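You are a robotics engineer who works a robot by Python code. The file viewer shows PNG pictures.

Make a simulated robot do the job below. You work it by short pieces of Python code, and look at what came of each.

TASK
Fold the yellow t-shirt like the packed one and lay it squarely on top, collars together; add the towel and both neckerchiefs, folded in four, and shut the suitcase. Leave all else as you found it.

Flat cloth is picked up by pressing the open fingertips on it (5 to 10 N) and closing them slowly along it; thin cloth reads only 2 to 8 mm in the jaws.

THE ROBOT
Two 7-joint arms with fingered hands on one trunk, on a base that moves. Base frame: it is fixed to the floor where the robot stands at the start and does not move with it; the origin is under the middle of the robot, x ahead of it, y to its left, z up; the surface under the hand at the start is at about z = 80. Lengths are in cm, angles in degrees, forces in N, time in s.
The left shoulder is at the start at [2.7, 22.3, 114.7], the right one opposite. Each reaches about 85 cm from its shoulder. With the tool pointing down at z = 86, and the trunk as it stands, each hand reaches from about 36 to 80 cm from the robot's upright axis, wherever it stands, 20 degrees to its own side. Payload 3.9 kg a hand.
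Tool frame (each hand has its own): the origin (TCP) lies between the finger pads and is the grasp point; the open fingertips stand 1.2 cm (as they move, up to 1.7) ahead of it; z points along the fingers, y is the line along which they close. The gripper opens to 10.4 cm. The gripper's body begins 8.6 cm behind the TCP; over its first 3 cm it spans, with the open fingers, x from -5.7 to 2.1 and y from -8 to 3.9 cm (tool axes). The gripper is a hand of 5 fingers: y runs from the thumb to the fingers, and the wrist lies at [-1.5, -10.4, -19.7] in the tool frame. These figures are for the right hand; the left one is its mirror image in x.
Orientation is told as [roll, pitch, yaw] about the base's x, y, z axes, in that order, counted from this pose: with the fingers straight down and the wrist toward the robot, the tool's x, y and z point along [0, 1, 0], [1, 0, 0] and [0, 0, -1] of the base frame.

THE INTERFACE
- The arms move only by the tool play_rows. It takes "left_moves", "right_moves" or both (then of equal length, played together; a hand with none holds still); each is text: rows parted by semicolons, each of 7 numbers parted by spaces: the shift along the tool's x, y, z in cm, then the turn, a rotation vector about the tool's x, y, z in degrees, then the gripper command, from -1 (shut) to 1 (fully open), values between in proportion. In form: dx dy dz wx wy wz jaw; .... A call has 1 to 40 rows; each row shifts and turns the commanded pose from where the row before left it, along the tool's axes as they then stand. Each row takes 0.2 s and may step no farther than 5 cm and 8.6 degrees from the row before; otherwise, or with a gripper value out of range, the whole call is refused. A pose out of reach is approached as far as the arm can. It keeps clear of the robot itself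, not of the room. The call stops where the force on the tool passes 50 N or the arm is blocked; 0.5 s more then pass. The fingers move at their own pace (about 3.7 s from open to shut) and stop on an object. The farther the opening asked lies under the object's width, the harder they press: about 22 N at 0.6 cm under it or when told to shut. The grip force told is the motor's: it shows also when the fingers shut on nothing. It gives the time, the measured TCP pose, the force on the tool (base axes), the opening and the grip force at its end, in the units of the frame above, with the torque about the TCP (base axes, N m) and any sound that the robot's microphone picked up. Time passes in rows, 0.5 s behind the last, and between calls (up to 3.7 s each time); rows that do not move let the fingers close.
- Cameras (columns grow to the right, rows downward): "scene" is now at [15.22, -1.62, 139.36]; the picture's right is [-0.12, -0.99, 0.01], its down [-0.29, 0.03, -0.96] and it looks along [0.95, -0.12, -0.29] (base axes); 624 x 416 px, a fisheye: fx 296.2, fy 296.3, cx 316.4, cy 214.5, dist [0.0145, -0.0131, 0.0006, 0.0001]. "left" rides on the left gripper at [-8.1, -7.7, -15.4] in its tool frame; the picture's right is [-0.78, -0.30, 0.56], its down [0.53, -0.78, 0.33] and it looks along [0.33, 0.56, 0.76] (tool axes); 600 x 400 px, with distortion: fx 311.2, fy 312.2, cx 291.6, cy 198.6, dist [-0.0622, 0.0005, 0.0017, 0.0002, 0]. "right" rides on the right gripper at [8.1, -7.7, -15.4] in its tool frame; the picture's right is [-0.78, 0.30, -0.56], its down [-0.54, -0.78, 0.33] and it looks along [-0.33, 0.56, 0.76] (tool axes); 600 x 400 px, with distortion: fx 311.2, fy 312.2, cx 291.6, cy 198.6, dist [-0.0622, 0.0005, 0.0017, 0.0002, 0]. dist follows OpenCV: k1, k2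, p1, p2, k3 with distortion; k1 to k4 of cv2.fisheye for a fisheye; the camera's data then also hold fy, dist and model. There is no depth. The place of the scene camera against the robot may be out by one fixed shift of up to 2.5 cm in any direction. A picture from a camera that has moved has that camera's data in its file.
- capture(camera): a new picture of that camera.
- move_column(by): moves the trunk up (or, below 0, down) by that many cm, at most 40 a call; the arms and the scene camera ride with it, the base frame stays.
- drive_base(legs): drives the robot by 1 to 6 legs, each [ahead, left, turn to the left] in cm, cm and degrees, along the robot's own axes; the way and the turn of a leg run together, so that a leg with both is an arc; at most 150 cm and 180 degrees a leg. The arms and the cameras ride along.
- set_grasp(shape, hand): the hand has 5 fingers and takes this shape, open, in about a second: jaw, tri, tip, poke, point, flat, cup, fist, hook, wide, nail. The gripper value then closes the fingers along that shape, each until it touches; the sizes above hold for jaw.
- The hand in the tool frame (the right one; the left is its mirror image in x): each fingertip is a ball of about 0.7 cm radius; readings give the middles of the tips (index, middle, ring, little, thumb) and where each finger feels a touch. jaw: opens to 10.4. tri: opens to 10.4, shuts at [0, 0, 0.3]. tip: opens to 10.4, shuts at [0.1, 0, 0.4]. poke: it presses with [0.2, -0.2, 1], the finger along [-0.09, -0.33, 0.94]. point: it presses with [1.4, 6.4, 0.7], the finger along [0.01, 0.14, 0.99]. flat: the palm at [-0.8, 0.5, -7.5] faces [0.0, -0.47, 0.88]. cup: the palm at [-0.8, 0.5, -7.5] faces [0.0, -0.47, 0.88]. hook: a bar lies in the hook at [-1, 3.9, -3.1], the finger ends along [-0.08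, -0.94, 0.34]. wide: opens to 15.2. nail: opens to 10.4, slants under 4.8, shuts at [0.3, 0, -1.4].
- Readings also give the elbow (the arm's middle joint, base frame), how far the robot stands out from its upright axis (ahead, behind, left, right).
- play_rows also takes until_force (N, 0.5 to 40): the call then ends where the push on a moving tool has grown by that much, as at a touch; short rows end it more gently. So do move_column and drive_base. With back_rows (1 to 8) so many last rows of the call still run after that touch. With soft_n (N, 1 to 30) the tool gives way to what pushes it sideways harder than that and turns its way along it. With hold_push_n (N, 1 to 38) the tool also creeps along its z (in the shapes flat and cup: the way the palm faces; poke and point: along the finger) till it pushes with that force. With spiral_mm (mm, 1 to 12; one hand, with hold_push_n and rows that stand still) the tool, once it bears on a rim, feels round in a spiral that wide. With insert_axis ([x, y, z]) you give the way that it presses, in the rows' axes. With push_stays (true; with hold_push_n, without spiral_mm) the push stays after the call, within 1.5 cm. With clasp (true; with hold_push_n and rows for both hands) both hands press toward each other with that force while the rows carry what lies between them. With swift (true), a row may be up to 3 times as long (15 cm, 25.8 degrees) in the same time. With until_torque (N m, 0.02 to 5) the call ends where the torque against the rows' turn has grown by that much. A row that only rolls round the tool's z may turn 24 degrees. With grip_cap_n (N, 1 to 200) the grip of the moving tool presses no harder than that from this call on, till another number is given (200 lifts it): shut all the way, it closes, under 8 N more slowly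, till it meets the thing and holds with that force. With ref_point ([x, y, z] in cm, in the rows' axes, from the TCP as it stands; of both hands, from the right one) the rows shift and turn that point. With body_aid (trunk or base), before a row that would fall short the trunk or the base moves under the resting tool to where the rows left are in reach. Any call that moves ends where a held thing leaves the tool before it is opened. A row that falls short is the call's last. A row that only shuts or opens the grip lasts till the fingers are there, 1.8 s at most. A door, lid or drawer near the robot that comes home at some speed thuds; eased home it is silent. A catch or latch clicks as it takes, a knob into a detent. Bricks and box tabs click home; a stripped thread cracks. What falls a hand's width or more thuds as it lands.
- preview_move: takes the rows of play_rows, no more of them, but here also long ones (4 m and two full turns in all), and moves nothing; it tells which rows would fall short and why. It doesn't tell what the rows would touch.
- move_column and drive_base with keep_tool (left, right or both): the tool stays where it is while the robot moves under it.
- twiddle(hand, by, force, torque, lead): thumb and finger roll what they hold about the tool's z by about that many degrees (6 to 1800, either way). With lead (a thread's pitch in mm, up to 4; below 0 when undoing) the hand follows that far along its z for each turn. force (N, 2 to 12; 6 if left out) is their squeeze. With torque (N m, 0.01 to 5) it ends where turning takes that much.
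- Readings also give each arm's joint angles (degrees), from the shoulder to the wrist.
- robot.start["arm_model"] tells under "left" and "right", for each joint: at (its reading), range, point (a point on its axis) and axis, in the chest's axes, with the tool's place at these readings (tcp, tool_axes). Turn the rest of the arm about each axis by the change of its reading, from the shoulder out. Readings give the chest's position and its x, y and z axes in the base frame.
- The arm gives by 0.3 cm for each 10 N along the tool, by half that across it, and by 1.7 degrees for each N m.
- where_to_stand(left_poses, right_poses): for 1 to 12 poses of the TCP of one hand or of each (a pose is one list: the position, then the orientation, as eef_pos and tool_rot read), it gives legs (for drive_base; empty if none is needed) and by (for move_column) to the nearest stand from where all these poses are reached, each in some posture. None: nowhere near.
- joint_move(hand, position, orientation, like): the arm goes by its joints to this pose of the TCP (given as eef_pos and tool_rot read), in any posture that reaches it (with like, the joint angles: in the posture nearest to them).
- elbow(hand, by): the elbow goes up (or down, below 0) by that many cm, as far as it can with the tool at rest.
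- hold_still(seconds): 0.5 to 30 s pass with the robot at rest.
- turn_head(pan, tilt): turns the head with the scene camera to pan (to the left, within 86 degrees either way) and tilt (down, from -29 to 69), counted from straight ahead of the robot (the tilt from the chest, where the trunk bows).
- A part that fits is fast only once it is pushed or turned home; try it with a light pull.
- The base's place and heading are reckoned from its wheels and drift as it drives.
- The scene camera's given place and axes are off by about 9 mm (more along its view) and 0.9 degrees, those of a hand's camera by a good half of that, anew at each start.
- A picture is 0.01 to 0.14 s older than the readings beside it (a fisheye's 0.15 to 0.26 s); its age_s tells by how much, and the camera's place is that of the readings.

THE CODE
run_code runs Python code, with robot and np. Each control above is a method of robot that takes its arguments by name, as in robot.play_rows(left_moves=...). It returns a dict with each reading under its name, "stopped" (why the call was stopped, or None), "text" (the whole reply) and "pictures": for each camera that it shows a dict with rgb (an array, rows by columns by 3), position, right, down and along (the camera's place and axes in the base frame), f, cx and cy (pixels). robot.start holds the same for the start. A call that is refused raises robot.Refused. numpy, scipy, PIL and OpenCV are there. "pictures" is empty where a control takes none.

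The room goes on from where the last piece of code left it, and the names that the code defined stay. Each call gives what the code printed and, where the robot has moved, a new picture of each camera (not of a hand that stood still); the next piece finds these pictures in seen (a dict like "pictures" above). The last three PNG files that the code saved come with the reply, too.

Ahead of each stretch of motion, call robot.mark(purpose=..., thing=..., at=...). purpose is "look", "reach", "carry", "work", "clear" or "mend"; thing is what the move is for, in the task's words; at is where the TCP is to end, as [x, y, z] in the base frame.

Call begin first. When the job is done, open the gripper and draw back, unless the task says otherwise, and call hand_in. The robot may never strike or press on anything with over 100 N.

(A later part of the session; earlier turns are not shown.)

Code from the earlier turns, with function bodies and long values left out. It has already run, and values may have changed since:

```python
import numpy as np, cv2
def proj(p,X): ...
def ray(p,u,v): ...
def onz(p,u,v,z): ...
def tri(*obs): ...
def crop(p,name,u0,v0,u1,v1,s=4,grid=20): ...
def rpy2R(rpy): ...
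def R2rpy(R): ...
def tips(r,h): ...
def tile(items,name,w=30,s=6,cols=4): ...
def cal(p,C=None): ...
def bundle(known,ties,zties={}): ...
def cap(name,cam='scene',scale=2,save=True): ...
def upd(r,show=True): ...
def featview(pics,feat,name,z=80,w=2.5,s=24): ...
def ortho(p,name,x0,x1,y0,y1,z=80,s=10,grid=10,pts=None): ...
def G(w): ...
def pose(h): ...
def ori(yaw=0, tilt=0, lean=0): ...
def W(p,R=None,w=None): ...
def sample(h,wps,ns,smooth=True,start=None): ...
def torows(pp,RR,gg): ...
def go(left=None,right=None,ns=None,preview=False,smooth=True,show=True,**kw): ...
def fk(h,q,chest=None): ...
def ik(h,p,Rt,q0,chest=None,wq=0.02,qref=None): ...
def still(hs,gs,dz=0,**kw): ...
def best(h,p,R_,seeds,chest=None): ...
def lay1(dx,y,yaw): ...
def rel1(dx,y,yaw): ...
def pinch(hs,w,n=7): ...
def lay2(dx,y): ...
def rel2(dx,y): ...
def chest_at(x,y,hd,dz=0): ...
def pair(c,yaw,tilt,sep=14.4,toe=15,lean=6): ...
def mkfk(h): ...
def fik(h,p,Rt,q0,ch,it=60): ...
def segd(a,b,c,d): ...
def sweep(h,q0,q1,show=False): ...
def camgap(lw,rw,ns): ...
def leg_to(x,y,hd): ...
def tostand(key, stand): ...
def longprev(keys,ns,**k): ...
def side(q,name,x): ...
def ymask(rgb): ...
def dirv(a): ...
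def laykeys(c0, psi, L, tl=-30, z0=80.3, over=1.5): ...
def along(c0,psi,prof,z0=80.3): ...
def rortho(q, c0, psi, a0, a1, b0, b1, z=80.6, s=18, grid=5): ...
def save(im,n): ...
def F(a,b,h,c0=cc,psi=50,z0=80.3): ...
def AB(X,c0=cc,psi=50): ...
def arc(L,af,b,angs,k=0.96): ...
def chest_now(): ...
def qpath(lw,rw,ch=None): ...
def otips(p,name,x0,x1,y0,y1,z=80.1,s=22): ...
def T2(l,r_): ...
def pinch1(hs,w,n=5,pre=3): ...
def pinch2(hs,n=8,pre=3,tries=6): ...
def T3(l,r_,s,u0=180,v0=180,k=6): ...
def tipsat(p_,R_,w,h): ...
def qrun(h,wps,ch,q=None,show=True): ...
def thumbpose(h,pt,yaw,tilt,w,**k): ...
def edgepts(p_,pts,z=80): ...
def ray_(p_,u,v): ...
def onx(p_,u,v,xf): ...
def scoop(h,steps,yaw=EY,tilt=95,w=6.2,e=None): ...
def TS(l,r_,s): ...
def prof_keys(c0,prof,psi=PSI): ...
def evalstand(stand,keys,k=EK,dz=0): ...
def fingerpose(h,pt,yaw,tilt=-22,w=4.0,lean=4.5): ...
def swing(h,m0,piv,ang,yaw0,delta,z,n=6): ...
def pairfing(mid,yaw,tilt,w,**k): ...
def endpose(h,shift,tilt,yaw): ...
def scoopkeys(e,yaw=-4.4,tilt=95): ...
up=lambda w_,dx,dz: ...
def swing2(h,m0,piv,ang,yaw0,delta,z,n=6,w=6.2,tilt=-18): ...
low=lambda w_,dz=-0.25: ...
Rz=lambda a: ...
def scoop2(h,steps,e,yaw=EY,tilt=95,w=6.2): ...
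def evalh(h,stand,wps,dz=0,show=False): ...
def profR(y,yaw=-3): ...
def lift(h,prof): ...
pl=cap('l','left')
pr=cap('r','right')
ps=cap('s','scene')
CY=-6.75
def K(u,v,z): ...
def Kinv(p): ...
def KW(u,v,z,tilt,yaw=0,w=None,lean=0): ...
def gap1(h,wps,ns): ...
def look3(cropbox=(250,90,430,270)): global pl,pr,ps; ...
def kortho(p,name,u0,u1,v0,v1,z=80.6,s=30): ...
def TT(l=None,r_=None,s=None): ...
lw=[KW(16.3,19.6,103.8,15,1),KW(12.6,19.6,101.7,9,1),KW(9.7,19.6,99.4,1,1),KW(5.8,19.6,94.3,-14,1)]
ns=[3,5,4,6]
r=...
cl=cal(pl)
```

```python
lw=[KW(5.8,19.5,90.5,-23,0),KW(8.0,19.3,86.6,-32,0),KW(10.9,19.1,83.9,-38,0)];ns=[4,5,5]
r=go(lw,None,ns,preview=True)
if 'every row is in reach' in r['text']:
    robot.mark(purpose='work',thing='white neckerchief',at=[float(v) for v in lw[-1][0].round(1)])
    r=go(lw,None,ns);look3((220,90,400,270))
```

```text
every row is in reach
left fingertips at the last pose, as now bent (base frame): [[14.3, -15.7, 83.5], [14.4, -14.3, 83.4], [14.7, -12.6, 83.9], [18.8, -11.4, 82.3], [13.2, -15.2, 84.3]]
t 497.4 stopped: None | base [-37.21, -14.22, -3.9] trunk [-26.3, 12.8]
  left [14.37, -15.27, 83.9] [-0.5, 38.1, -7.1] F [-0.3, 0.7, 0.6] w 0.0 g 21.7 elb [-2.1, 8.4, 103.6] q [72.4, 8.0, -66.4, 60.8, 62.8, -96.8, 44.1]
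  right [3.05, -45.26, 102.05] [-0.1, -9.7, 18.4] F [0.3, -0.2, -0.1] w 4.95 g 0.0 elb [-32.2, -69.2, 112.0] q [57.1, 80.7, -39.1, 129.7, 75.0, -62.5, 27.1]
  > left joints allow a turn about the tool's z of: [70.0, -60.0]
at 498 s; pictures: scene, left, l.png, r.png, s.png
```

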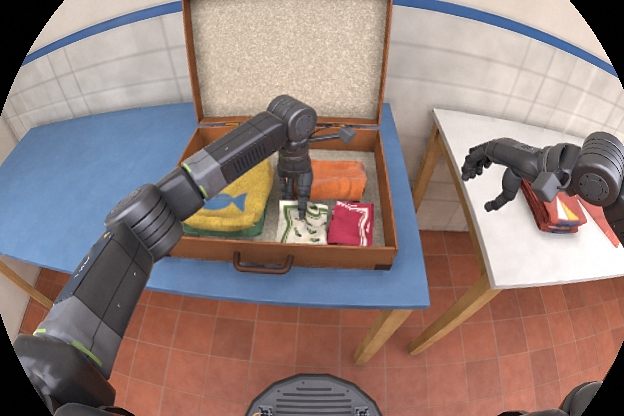

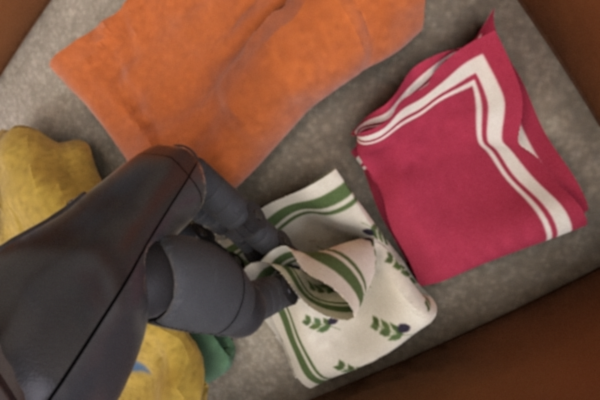

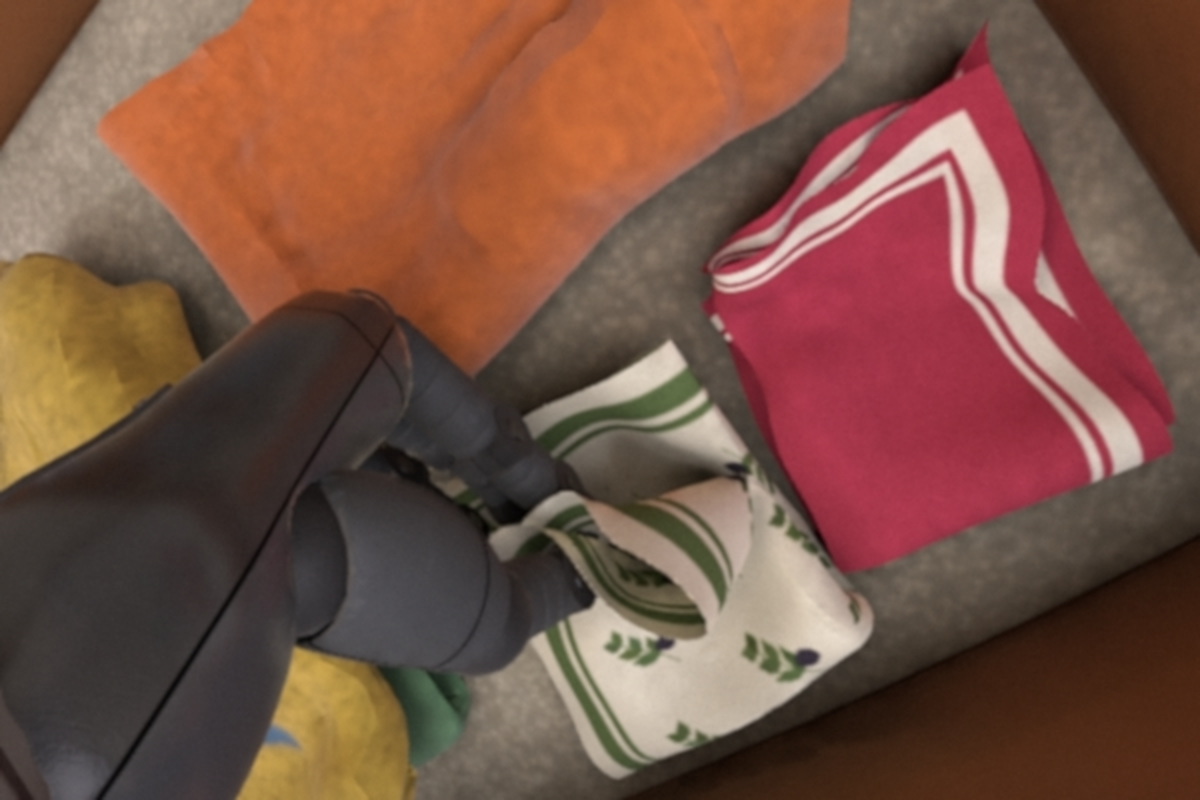

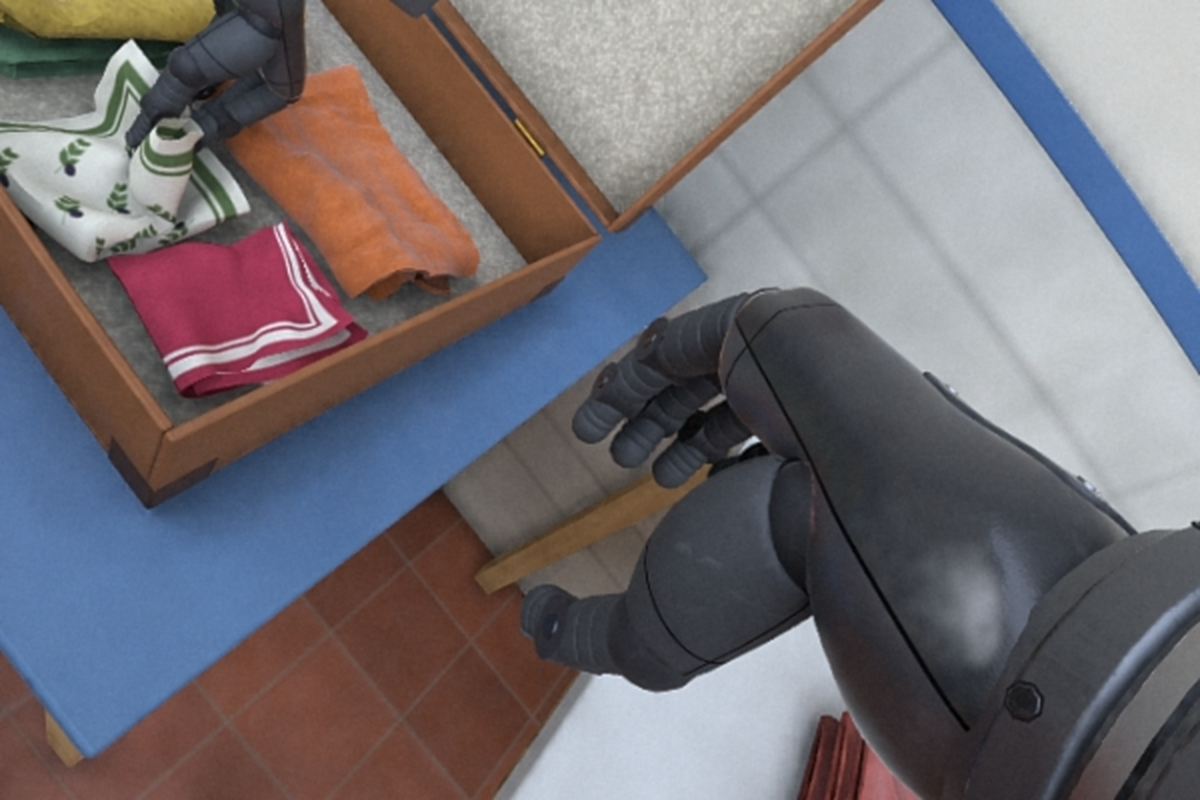

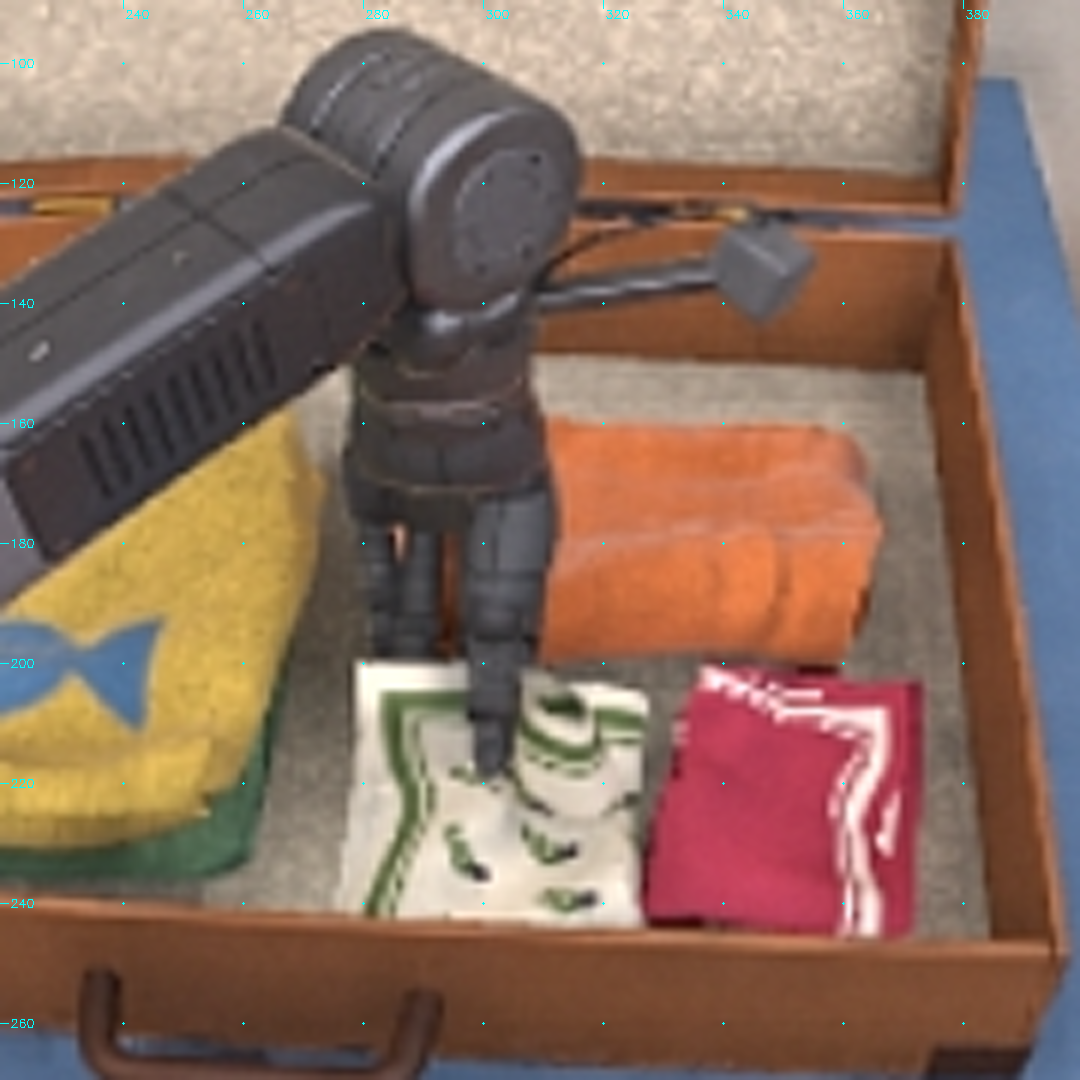

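```python
cl=cal(pl)
print('lower R corner',TT((671,340),(249,210),None))
print('fold R',TT((868,630),(90,261),None))
print('fold L',Kinv(onz(cl,615/2,778/2,81.5)))
print('kink',TT((745,478),(176,222),None))
print('lip spine top',TT((706,634),(170,140),(572,722)))
print('lip left corner',TT(None,(132,40),(356,661)))
print('tcp',Kinv(pose('left')[0]))
crop(pr,'r',0,0,200,200,5);crop(pl,'l',220,150,460,400,4)
```

```text
lower R corner (array([13.9, 13.4, 83. ]), np.float64(2.6))
fold R (array([ 3.9, 13.3, 82.5]), np.float64(6.6))
fold L [ 1.8 24.4 81.5]
kink (array([ 9.4, 14. , 82.6]), np.float64(2.0))
lip spine top (array([ 8.7, 15.8, 87.9]), np.float64(5.5))
lip left corner (array([11.9, 24.2, 86.7]), np.float64(0.2))
tcp [10.9 19.  83.9]
at 498 s; pictures: r.png, l.png
```

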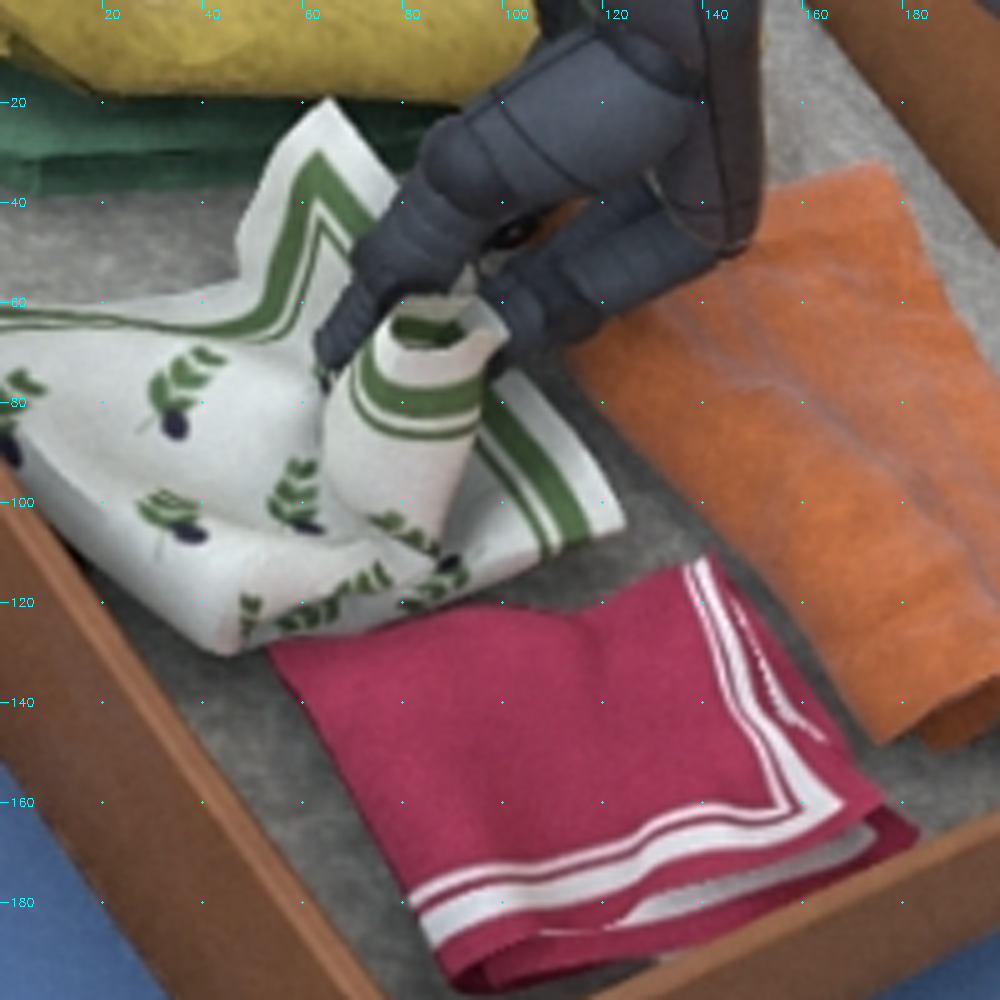

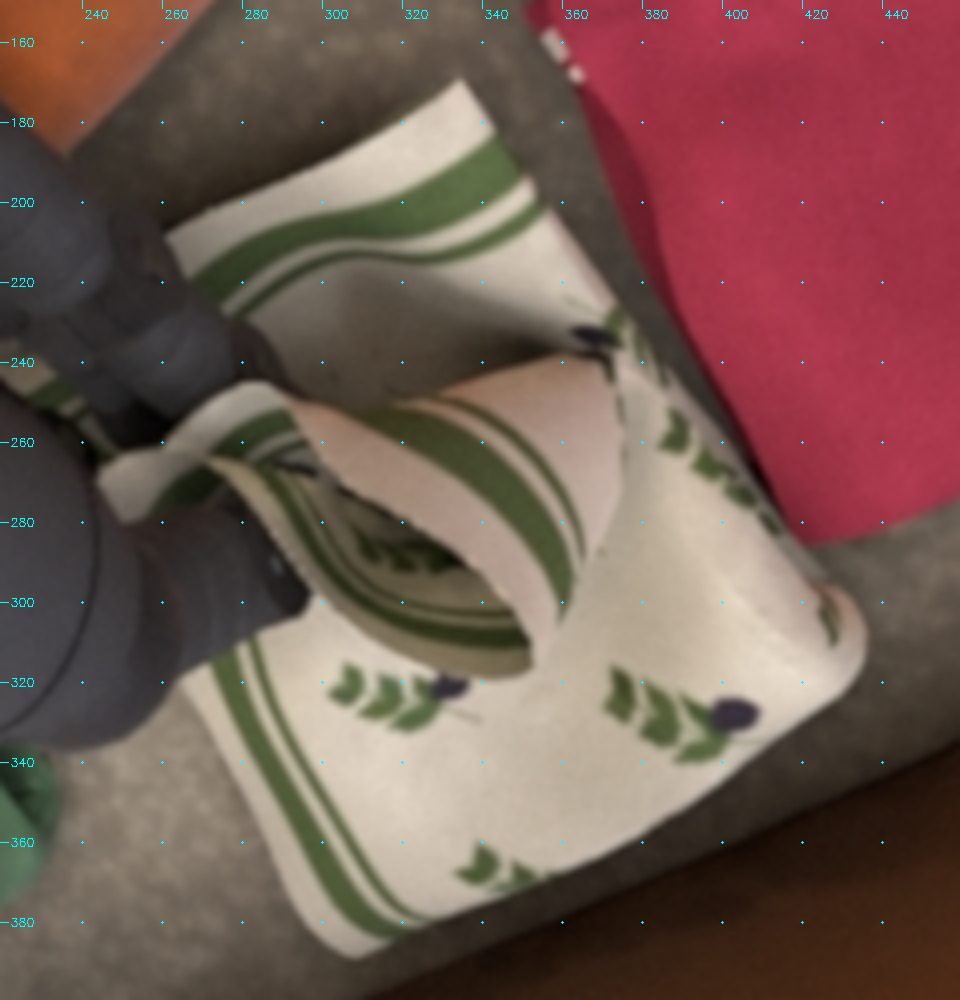

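```python
lw=[KW(11.2,19,84.4,-38,0,2.4),KW(11.5,19,84.6,-38,0,2.8),KW(14.5,18.4,85.3,-38,0,2.8),KW(17,18,86.7,-37,0,2.8),KW(18,18,91,-28,0,2.8),KW(16,19,97,-12,0,2.8)];ns=[4,2,5,4,4,4]
r=go(lw,None,ns,preview=True)
if 'every row is in reach' in r['text']:
    robot.mark(purpose='clear',thing='white neckerchief',at=[float(v) for v in lw[-1][0].round(1)])
    r=go(lw,None,ns);look3((220,90,400,270))
```

```text
every row is in reach
left fingertips at the last pose, as now bent (base frame): [[19.5, -16.4, 96.6], [19.6, -15.0, 96.5], [19.8, -13.2, 97.0], [24.2, -12.2, 97.4], [18.2, -15.9, 96.9]]
t 502.9 stopped: None | base [-37.21, -14.22, -3.9] trunk [-26.3, 12.8]
  left [19.39, -15.92, 97.05] [0.1, 11.9, -6.6] F [-0.3, 0.3, 0.2] w 2.79 g 0.1 elb [-0.6, 12.5, 112.2] q [88.1, 15.7, -74.4, 79.0, 60.6, -89.2, 56.7]
  right [3.02, -45.25, 102.07] [-0.1, -9.7, 18.4] F [0.4, 0.2, 0.2] w 4.95 g 0.1 elb [-32.3, -69.2, 112.0] q [56.9, 80.8, -39.2, 129.6, 74.9, -62.3, 27.0]
  > left joints allow a turn about the tool's z of: [100.0, -80.0]
at 503 s; pictures: scene, left, l.png, r.png, s.png
```

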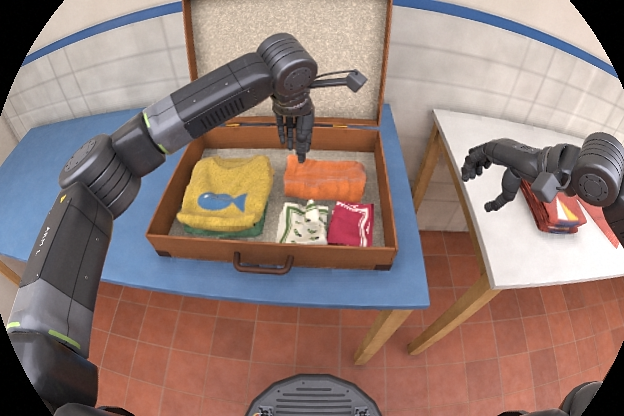

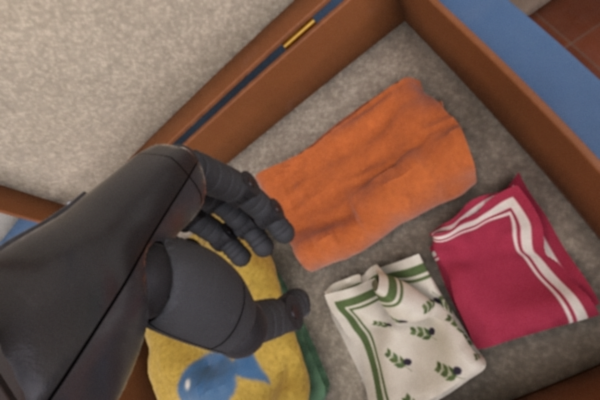

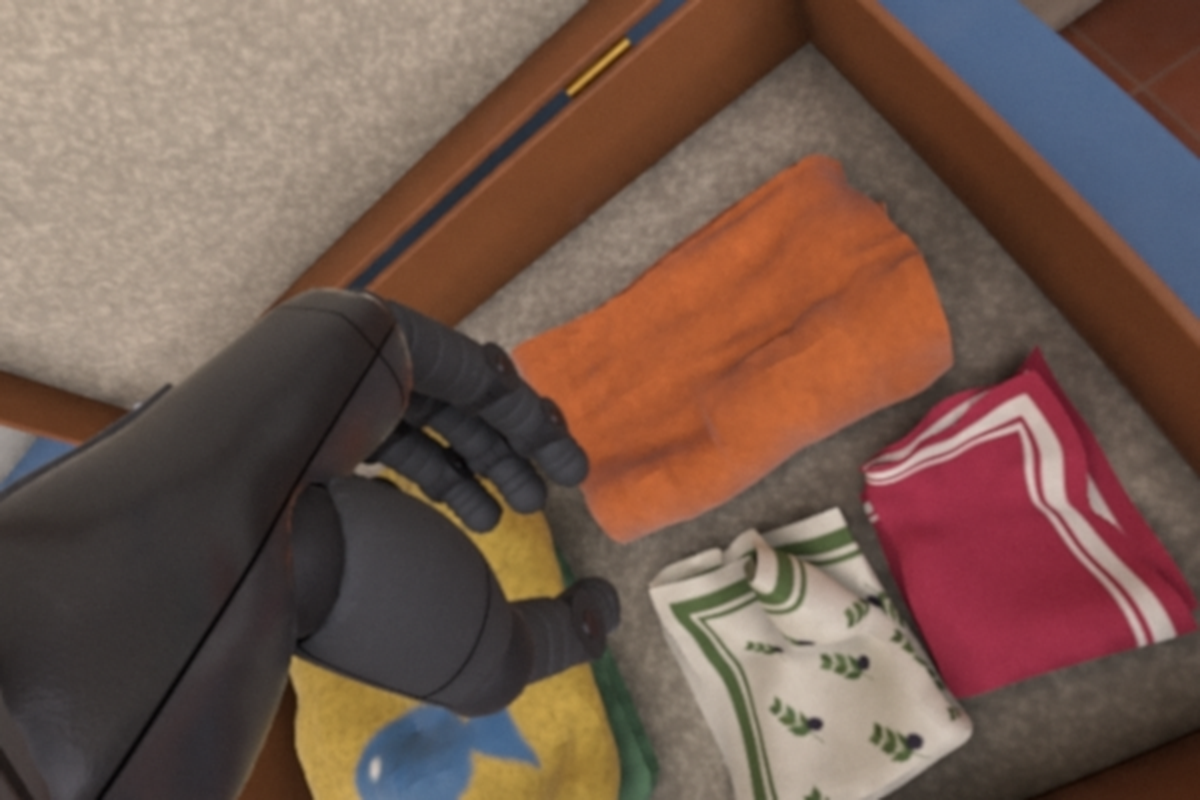

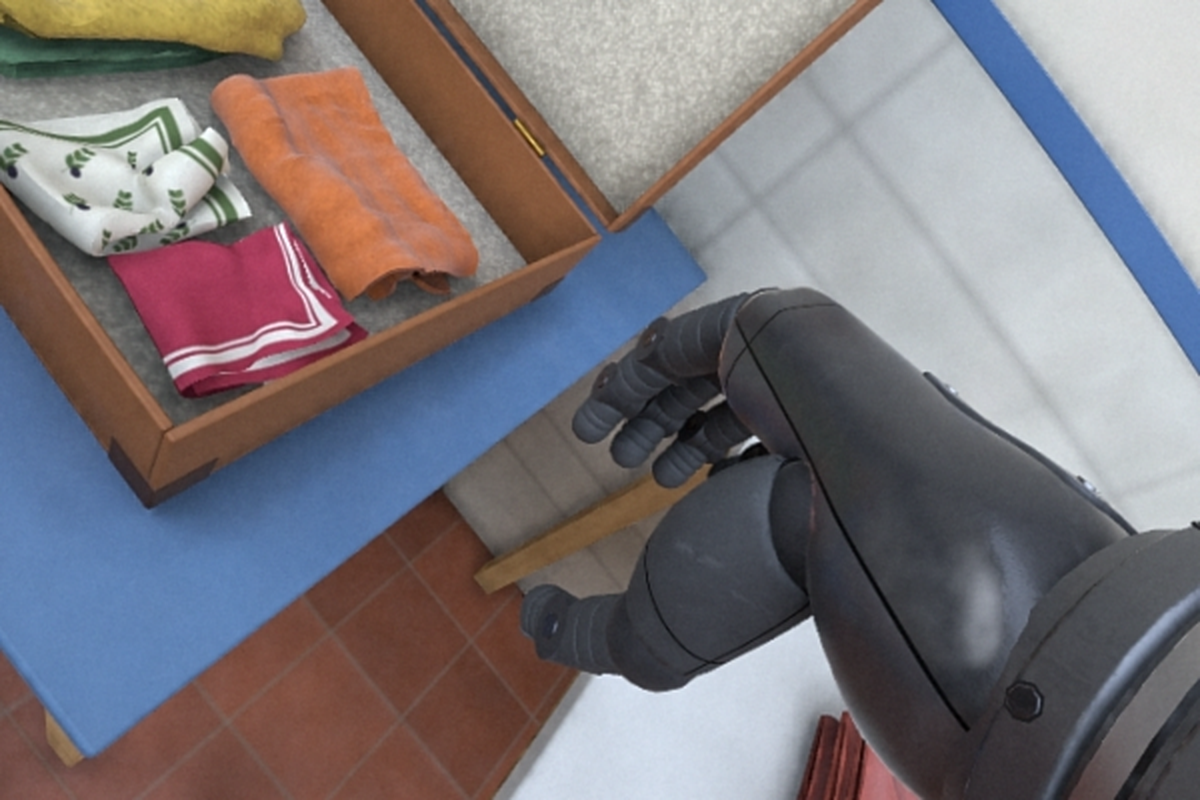

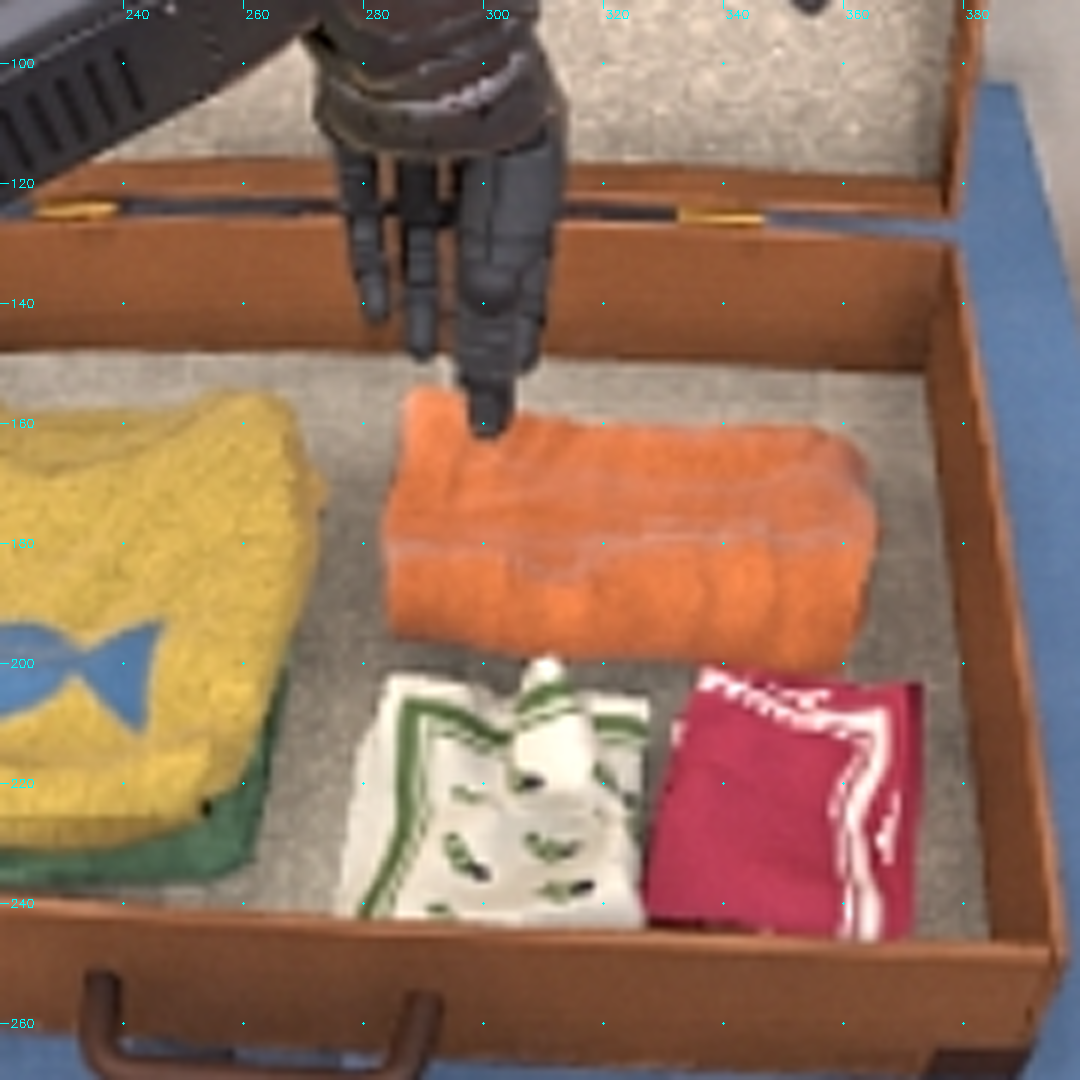

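```python
cl=cal(pl)
print('lower R corner',TT((838,508),(251,215),(648,702)))
print('curl top',TT((752,531),(212,128),(548,658)))
print('curl spine end',TT((765,580),(222,150),(545,690)))
print('kink',TT((872,600),(185,222),None))
print('fold R',TT((968,728),(103,255),None))
print('upper left corner',TT((650,590),(178,98),(386,678)))
print('sprig',TT((805,644),(147,168),(535,782)))
crop(pr,'r',0,20,170,170,7);crop(pl,'l',310,230,510,400,6);crop(ps,'s',265,185,340,250,14)
```

```text
lower R corner (array([14.3, 13.5, 82.3]), np.float64(1.2))
curl top (array([14.3, 17.5, 85.1]), np.float64(9.2))
curl spine end (array([13.2, 17.3, 84.5]), np.float64(6.8))
kink (array([10.2, 14.2, 82.1]), np.float64(1.6))
fold R (array([ 4.5, 13.2, 82.6]), np.float64(4.6))
upper left corner (array([15.1, 23.7, 82.2]), np.float64(2.0))
sprig (array([ 9.7, 17.7, 83.1]), np.float64(0.4))
at 503 s; pictures: r.png, l.png, s.png
```

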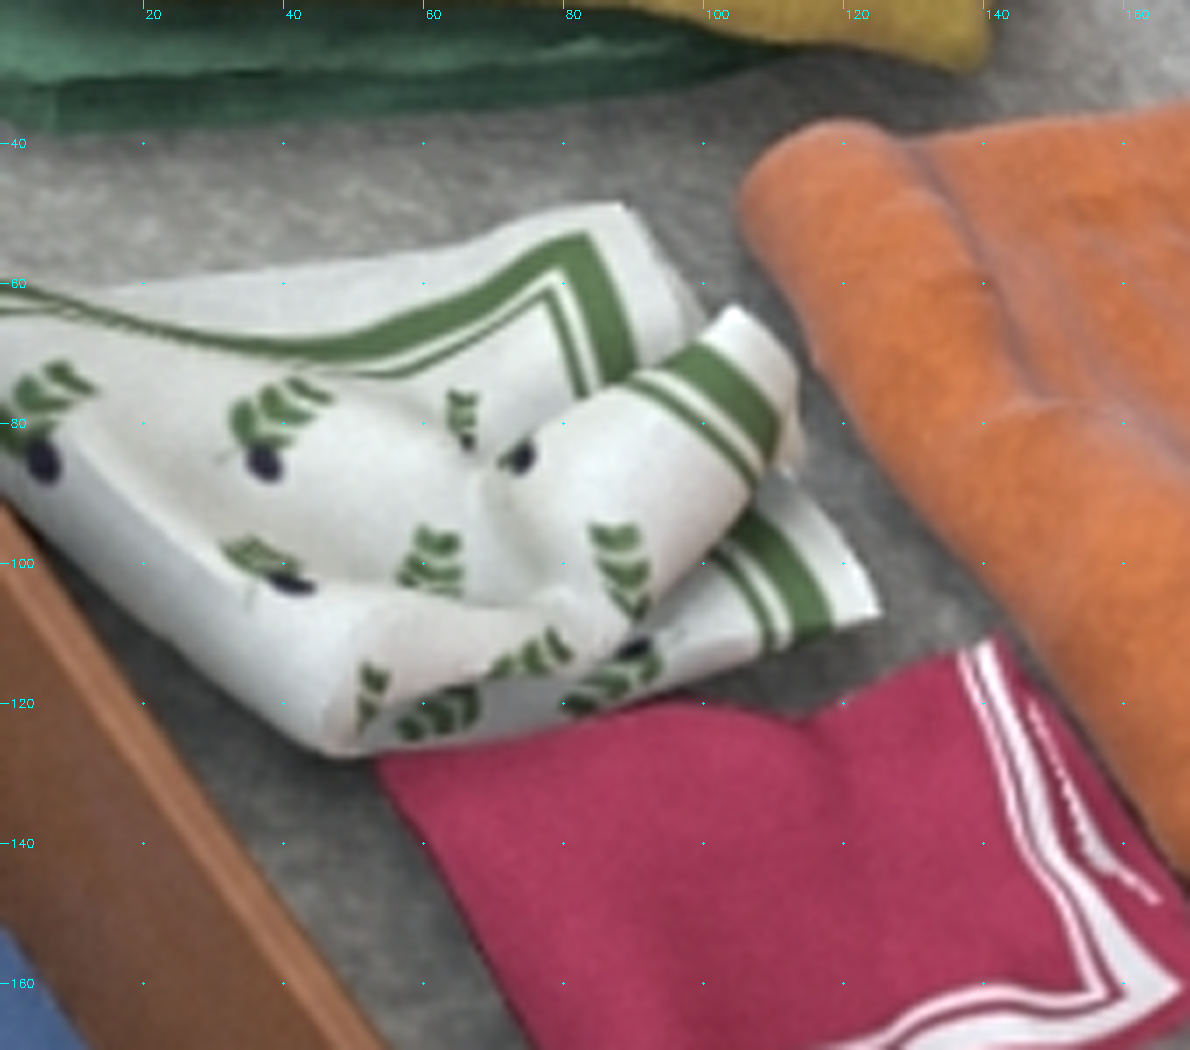

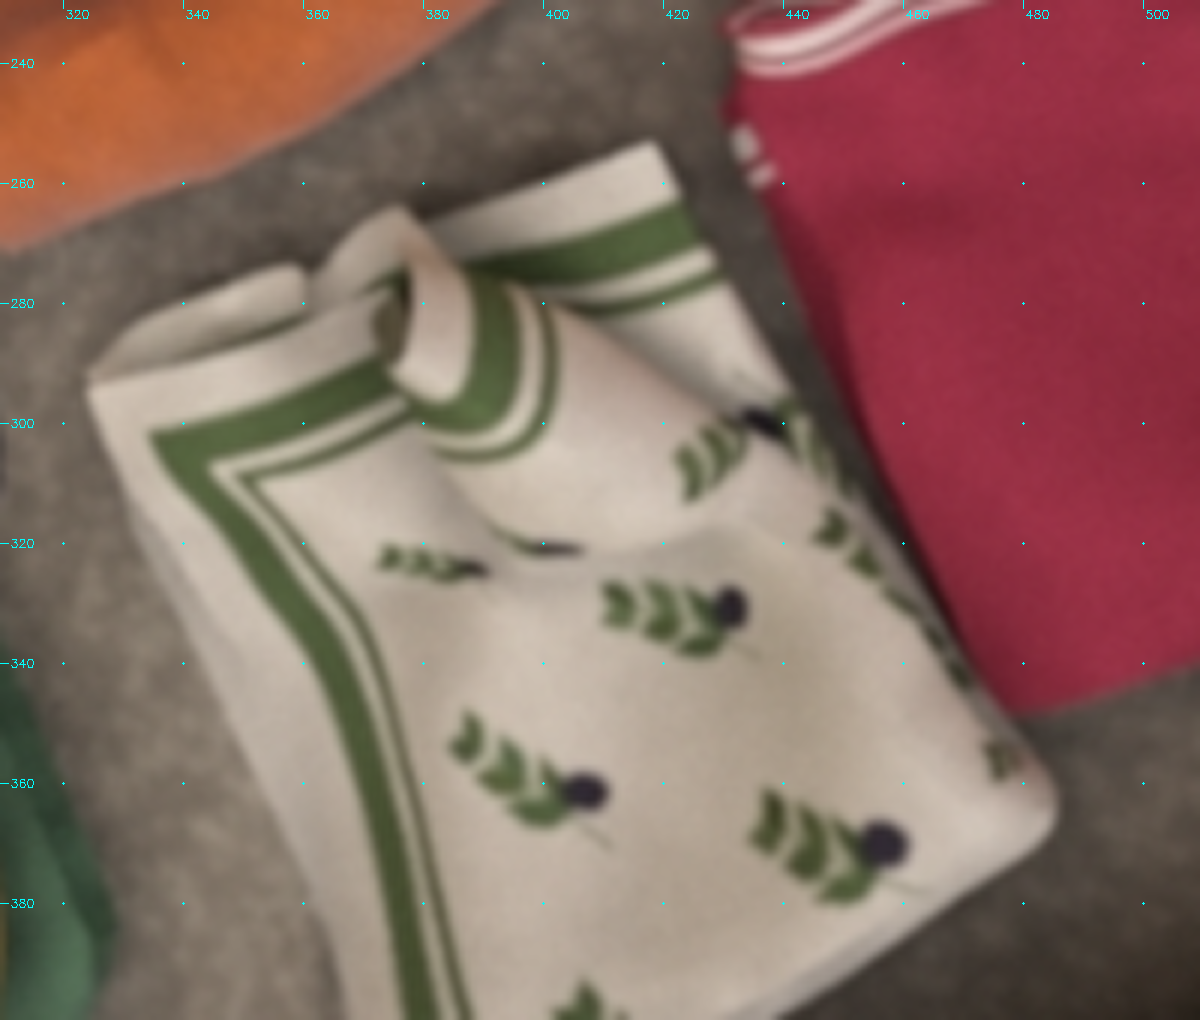

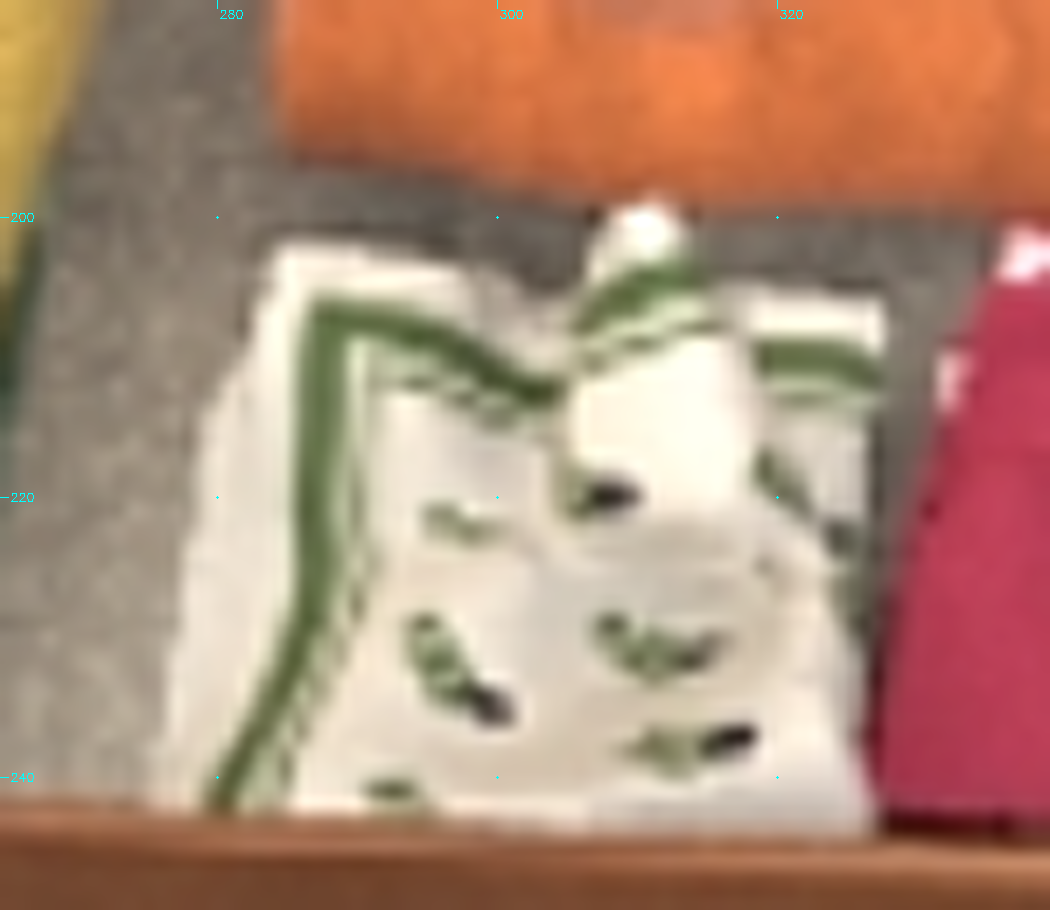

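```python
def KT(u,v,z,tilt,w,yaw=0): return thumbpose('left',K(u,v,z),CY+yaw,tilt,w,sep=0,toe=0,lean=0)
lw=[KT(12.6,21.2,89,12,5),KT(12.4,21.2,83.9,18,5),KT(12.6,18,83.7,18,5),KT(13.0,14.6,83.7,18,5),KT(13.3,13.2,85.2,18,5),KT(13.3,14,92,10,5)];ns=[5,5,5,5,3,4]
for w_ in lw: print(Kinv(w_[0]),[Kinv(t).tolist() for t in tipsat(w_[0],w_[1],5,'left')[[1,4]]])
r=go(lw,None,ns,preview=True)
if 'every row is in reach' in r['text']:
    robot.mark(purpose='mend',thing='white neckerchief',at=[float(v) for v in lw[3][0].round(1)])
    r=go(lw,None,ns);look3((220,90,400,270))
```

```text
[15.8 21.2 89.9] [[19.0, 22.3, 90.1], [12.6, 21.2, 89.0]]
[15.5 21.2 85.1] [[18.7, 22.3, 85.7], [12.4, 21.2, 83.9]]
[15.7 18.  84.9] [[18.9, 19.1, 85.5], [12.6, 18.0, 83.7]]
[16.1 14.6 84.9] [[19.3, 15.7, 85.5], [13.0, 14.6, 83.7]]
[16.4 13.2 86.4] [[19.6, 14.3, 87.0], [13.3, 13.2, 85.2]]
[16.5 14.  92.8] [[19.7, 15.1, 92.9], [13.3, 14.0, 92.0]]
every row is in reach
left fingertips at the last pose, as now bent (base frame): [[21.4, -21.8, 92.7], [21.6, -20.1, 92.7], [21.8, -18.4, 93.1], [21.9, -16.9, 94.4], [17.3, -20.7, 92.1]]
t 508.8 stopped: None | base [-37.21, -14.22, -3.9] trunk [-26.3, 12.8]
  left [19.38, -20.92, 92.8] [0.1, -10.1, -7.0] F [0.0, -0.3, 0.3] w 4.93 g 0.0 elb [-1.3, 11.7, 107.0] q [79.1, 14.1, -79.2, 92.3, 31.3, -82.9, 72.8]
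  right [3.0, -45.22, 102.05] [-0.1, -9.7, 18.4] F [0.2, -0.2, -0.1] w 4.95 g 0.1 elb [-32.2, -69.2, 112.0] q [57.0, 80.7, -39.2, 129.7, 74.9, -62.4, 27.1]
  > left joints allow a turn about the tool's z of: [140.0, -100.0]
at 509 s; pictures: scene, left, l.png, r.png, s.png
```

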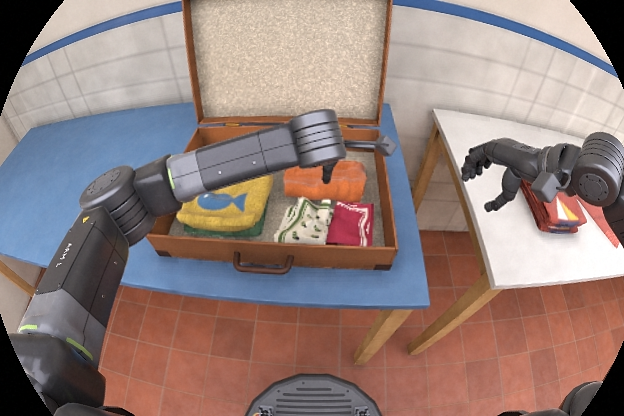

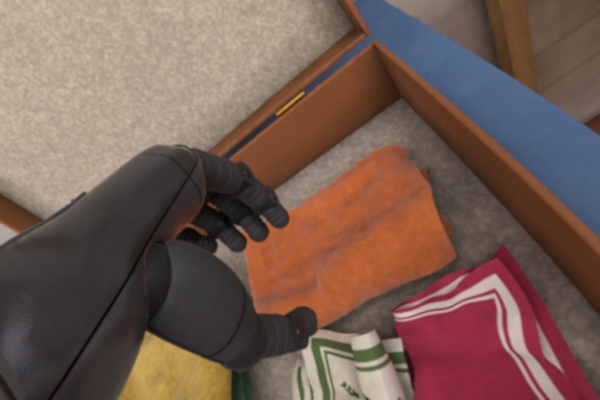

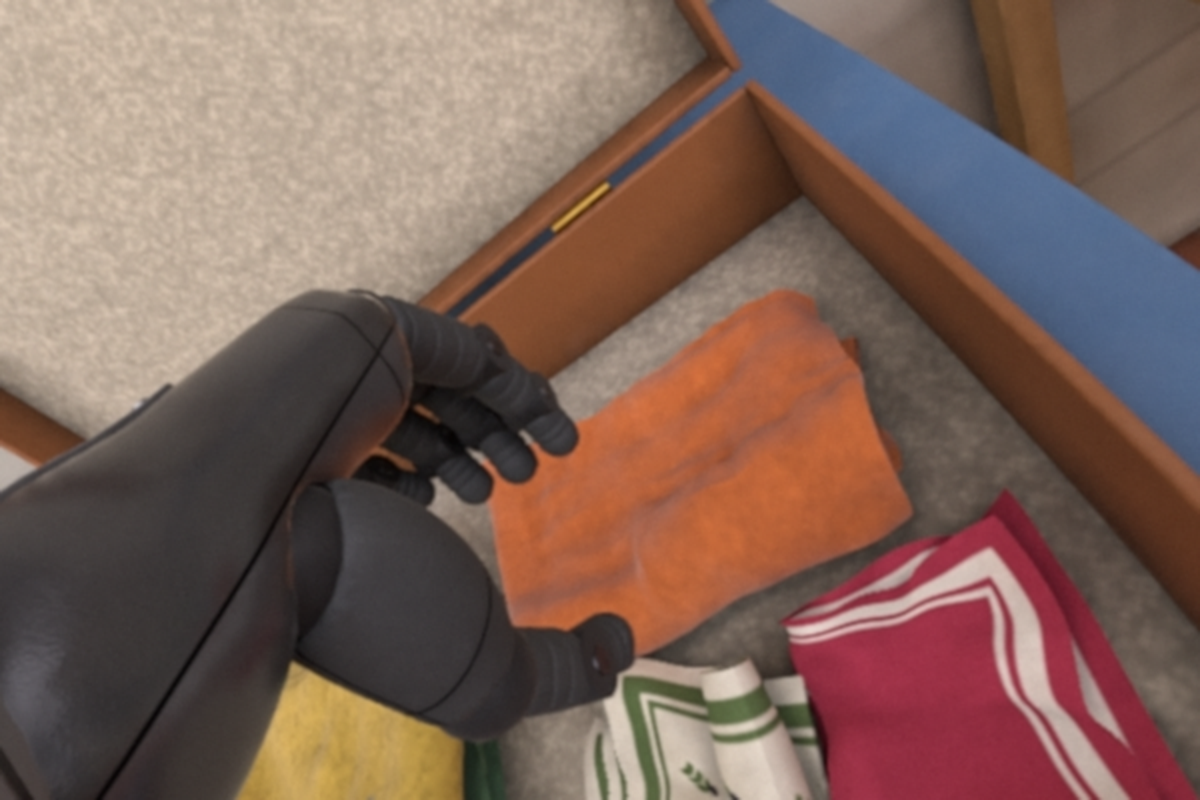

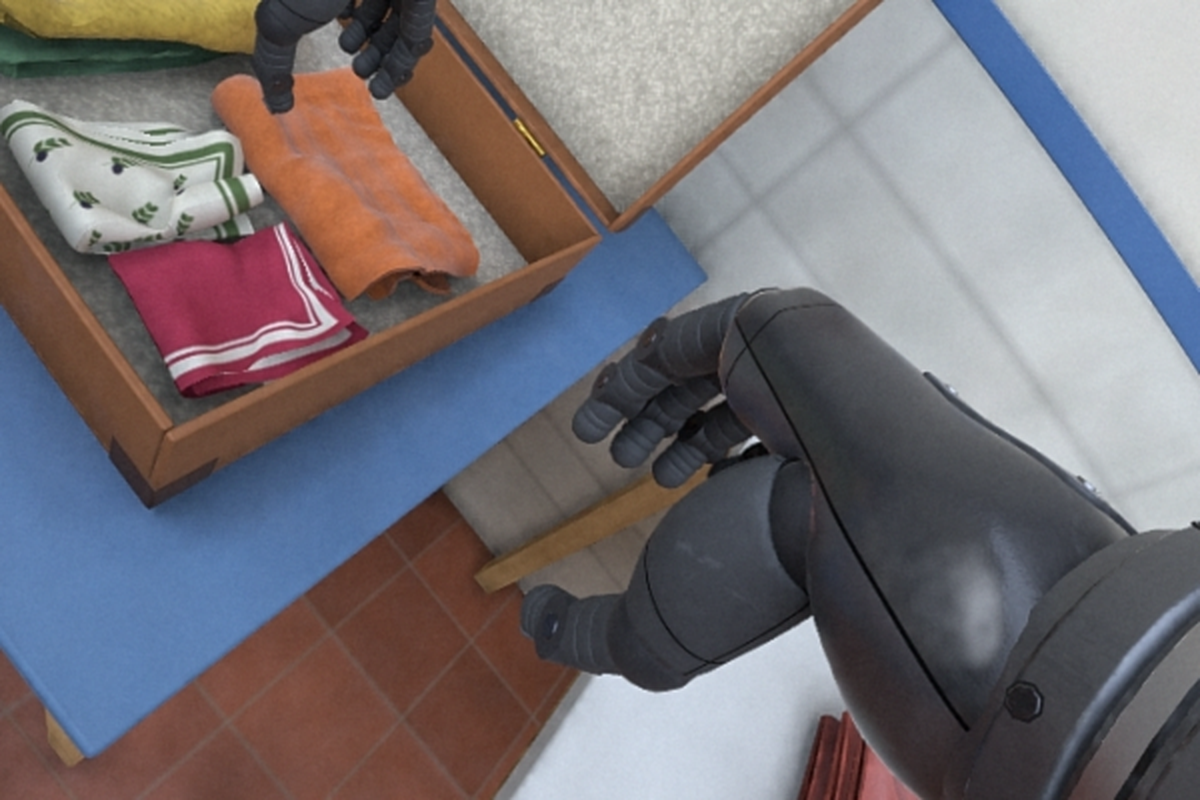

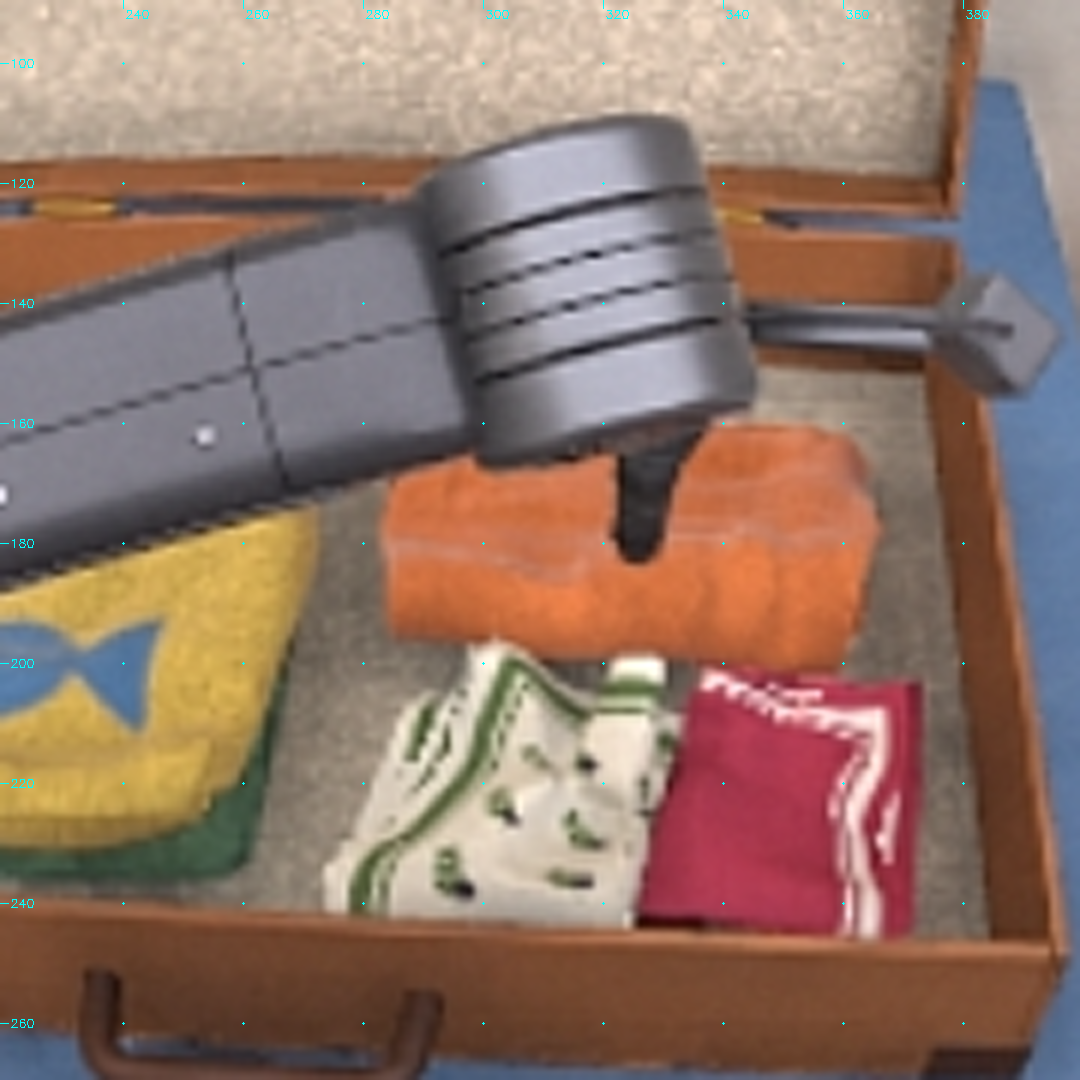

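```python
crop(pr,'r',0,20,170,170,7);crop(pl,'l',270,300,450,400,6);crop(ps,'s',265,185,345,250,14)
print('upper left corner',TT((612,655),(225,128),(478,643)))
print('tube top',TT((728,668),(255,178),(640,657)))
print('lower R corner',TT((803,676),(255,230),(680,712)))
print('lower L corner',TT(None,(180,123),(428,692)))
print('fold L',TT(None,(15,100),(327,873)))
print('fold R',TT(None,(82,252),None) if 0 else Kinv(onz(cal(pr),41,126,82)))
```

```text
upper left corner (array([17.4, 20.4, 81.8]), np.float64(4.7))
tube top (array([14. , 13.8, 85.2]), np.float64(3.4))
lower R corner (array([13.6, 12.2, 82.5]), np.float64(2.5))
lower L corner (array([14.8, 22.2, 81.5]), np.float64(0.6))
fold L (array([ 5.9, 24.9, 82. ]), np.float64(0.2))
fold R [ 4.1 13.8 82. ]
at 509 s; pictures: r.png, l.png, s.png
```

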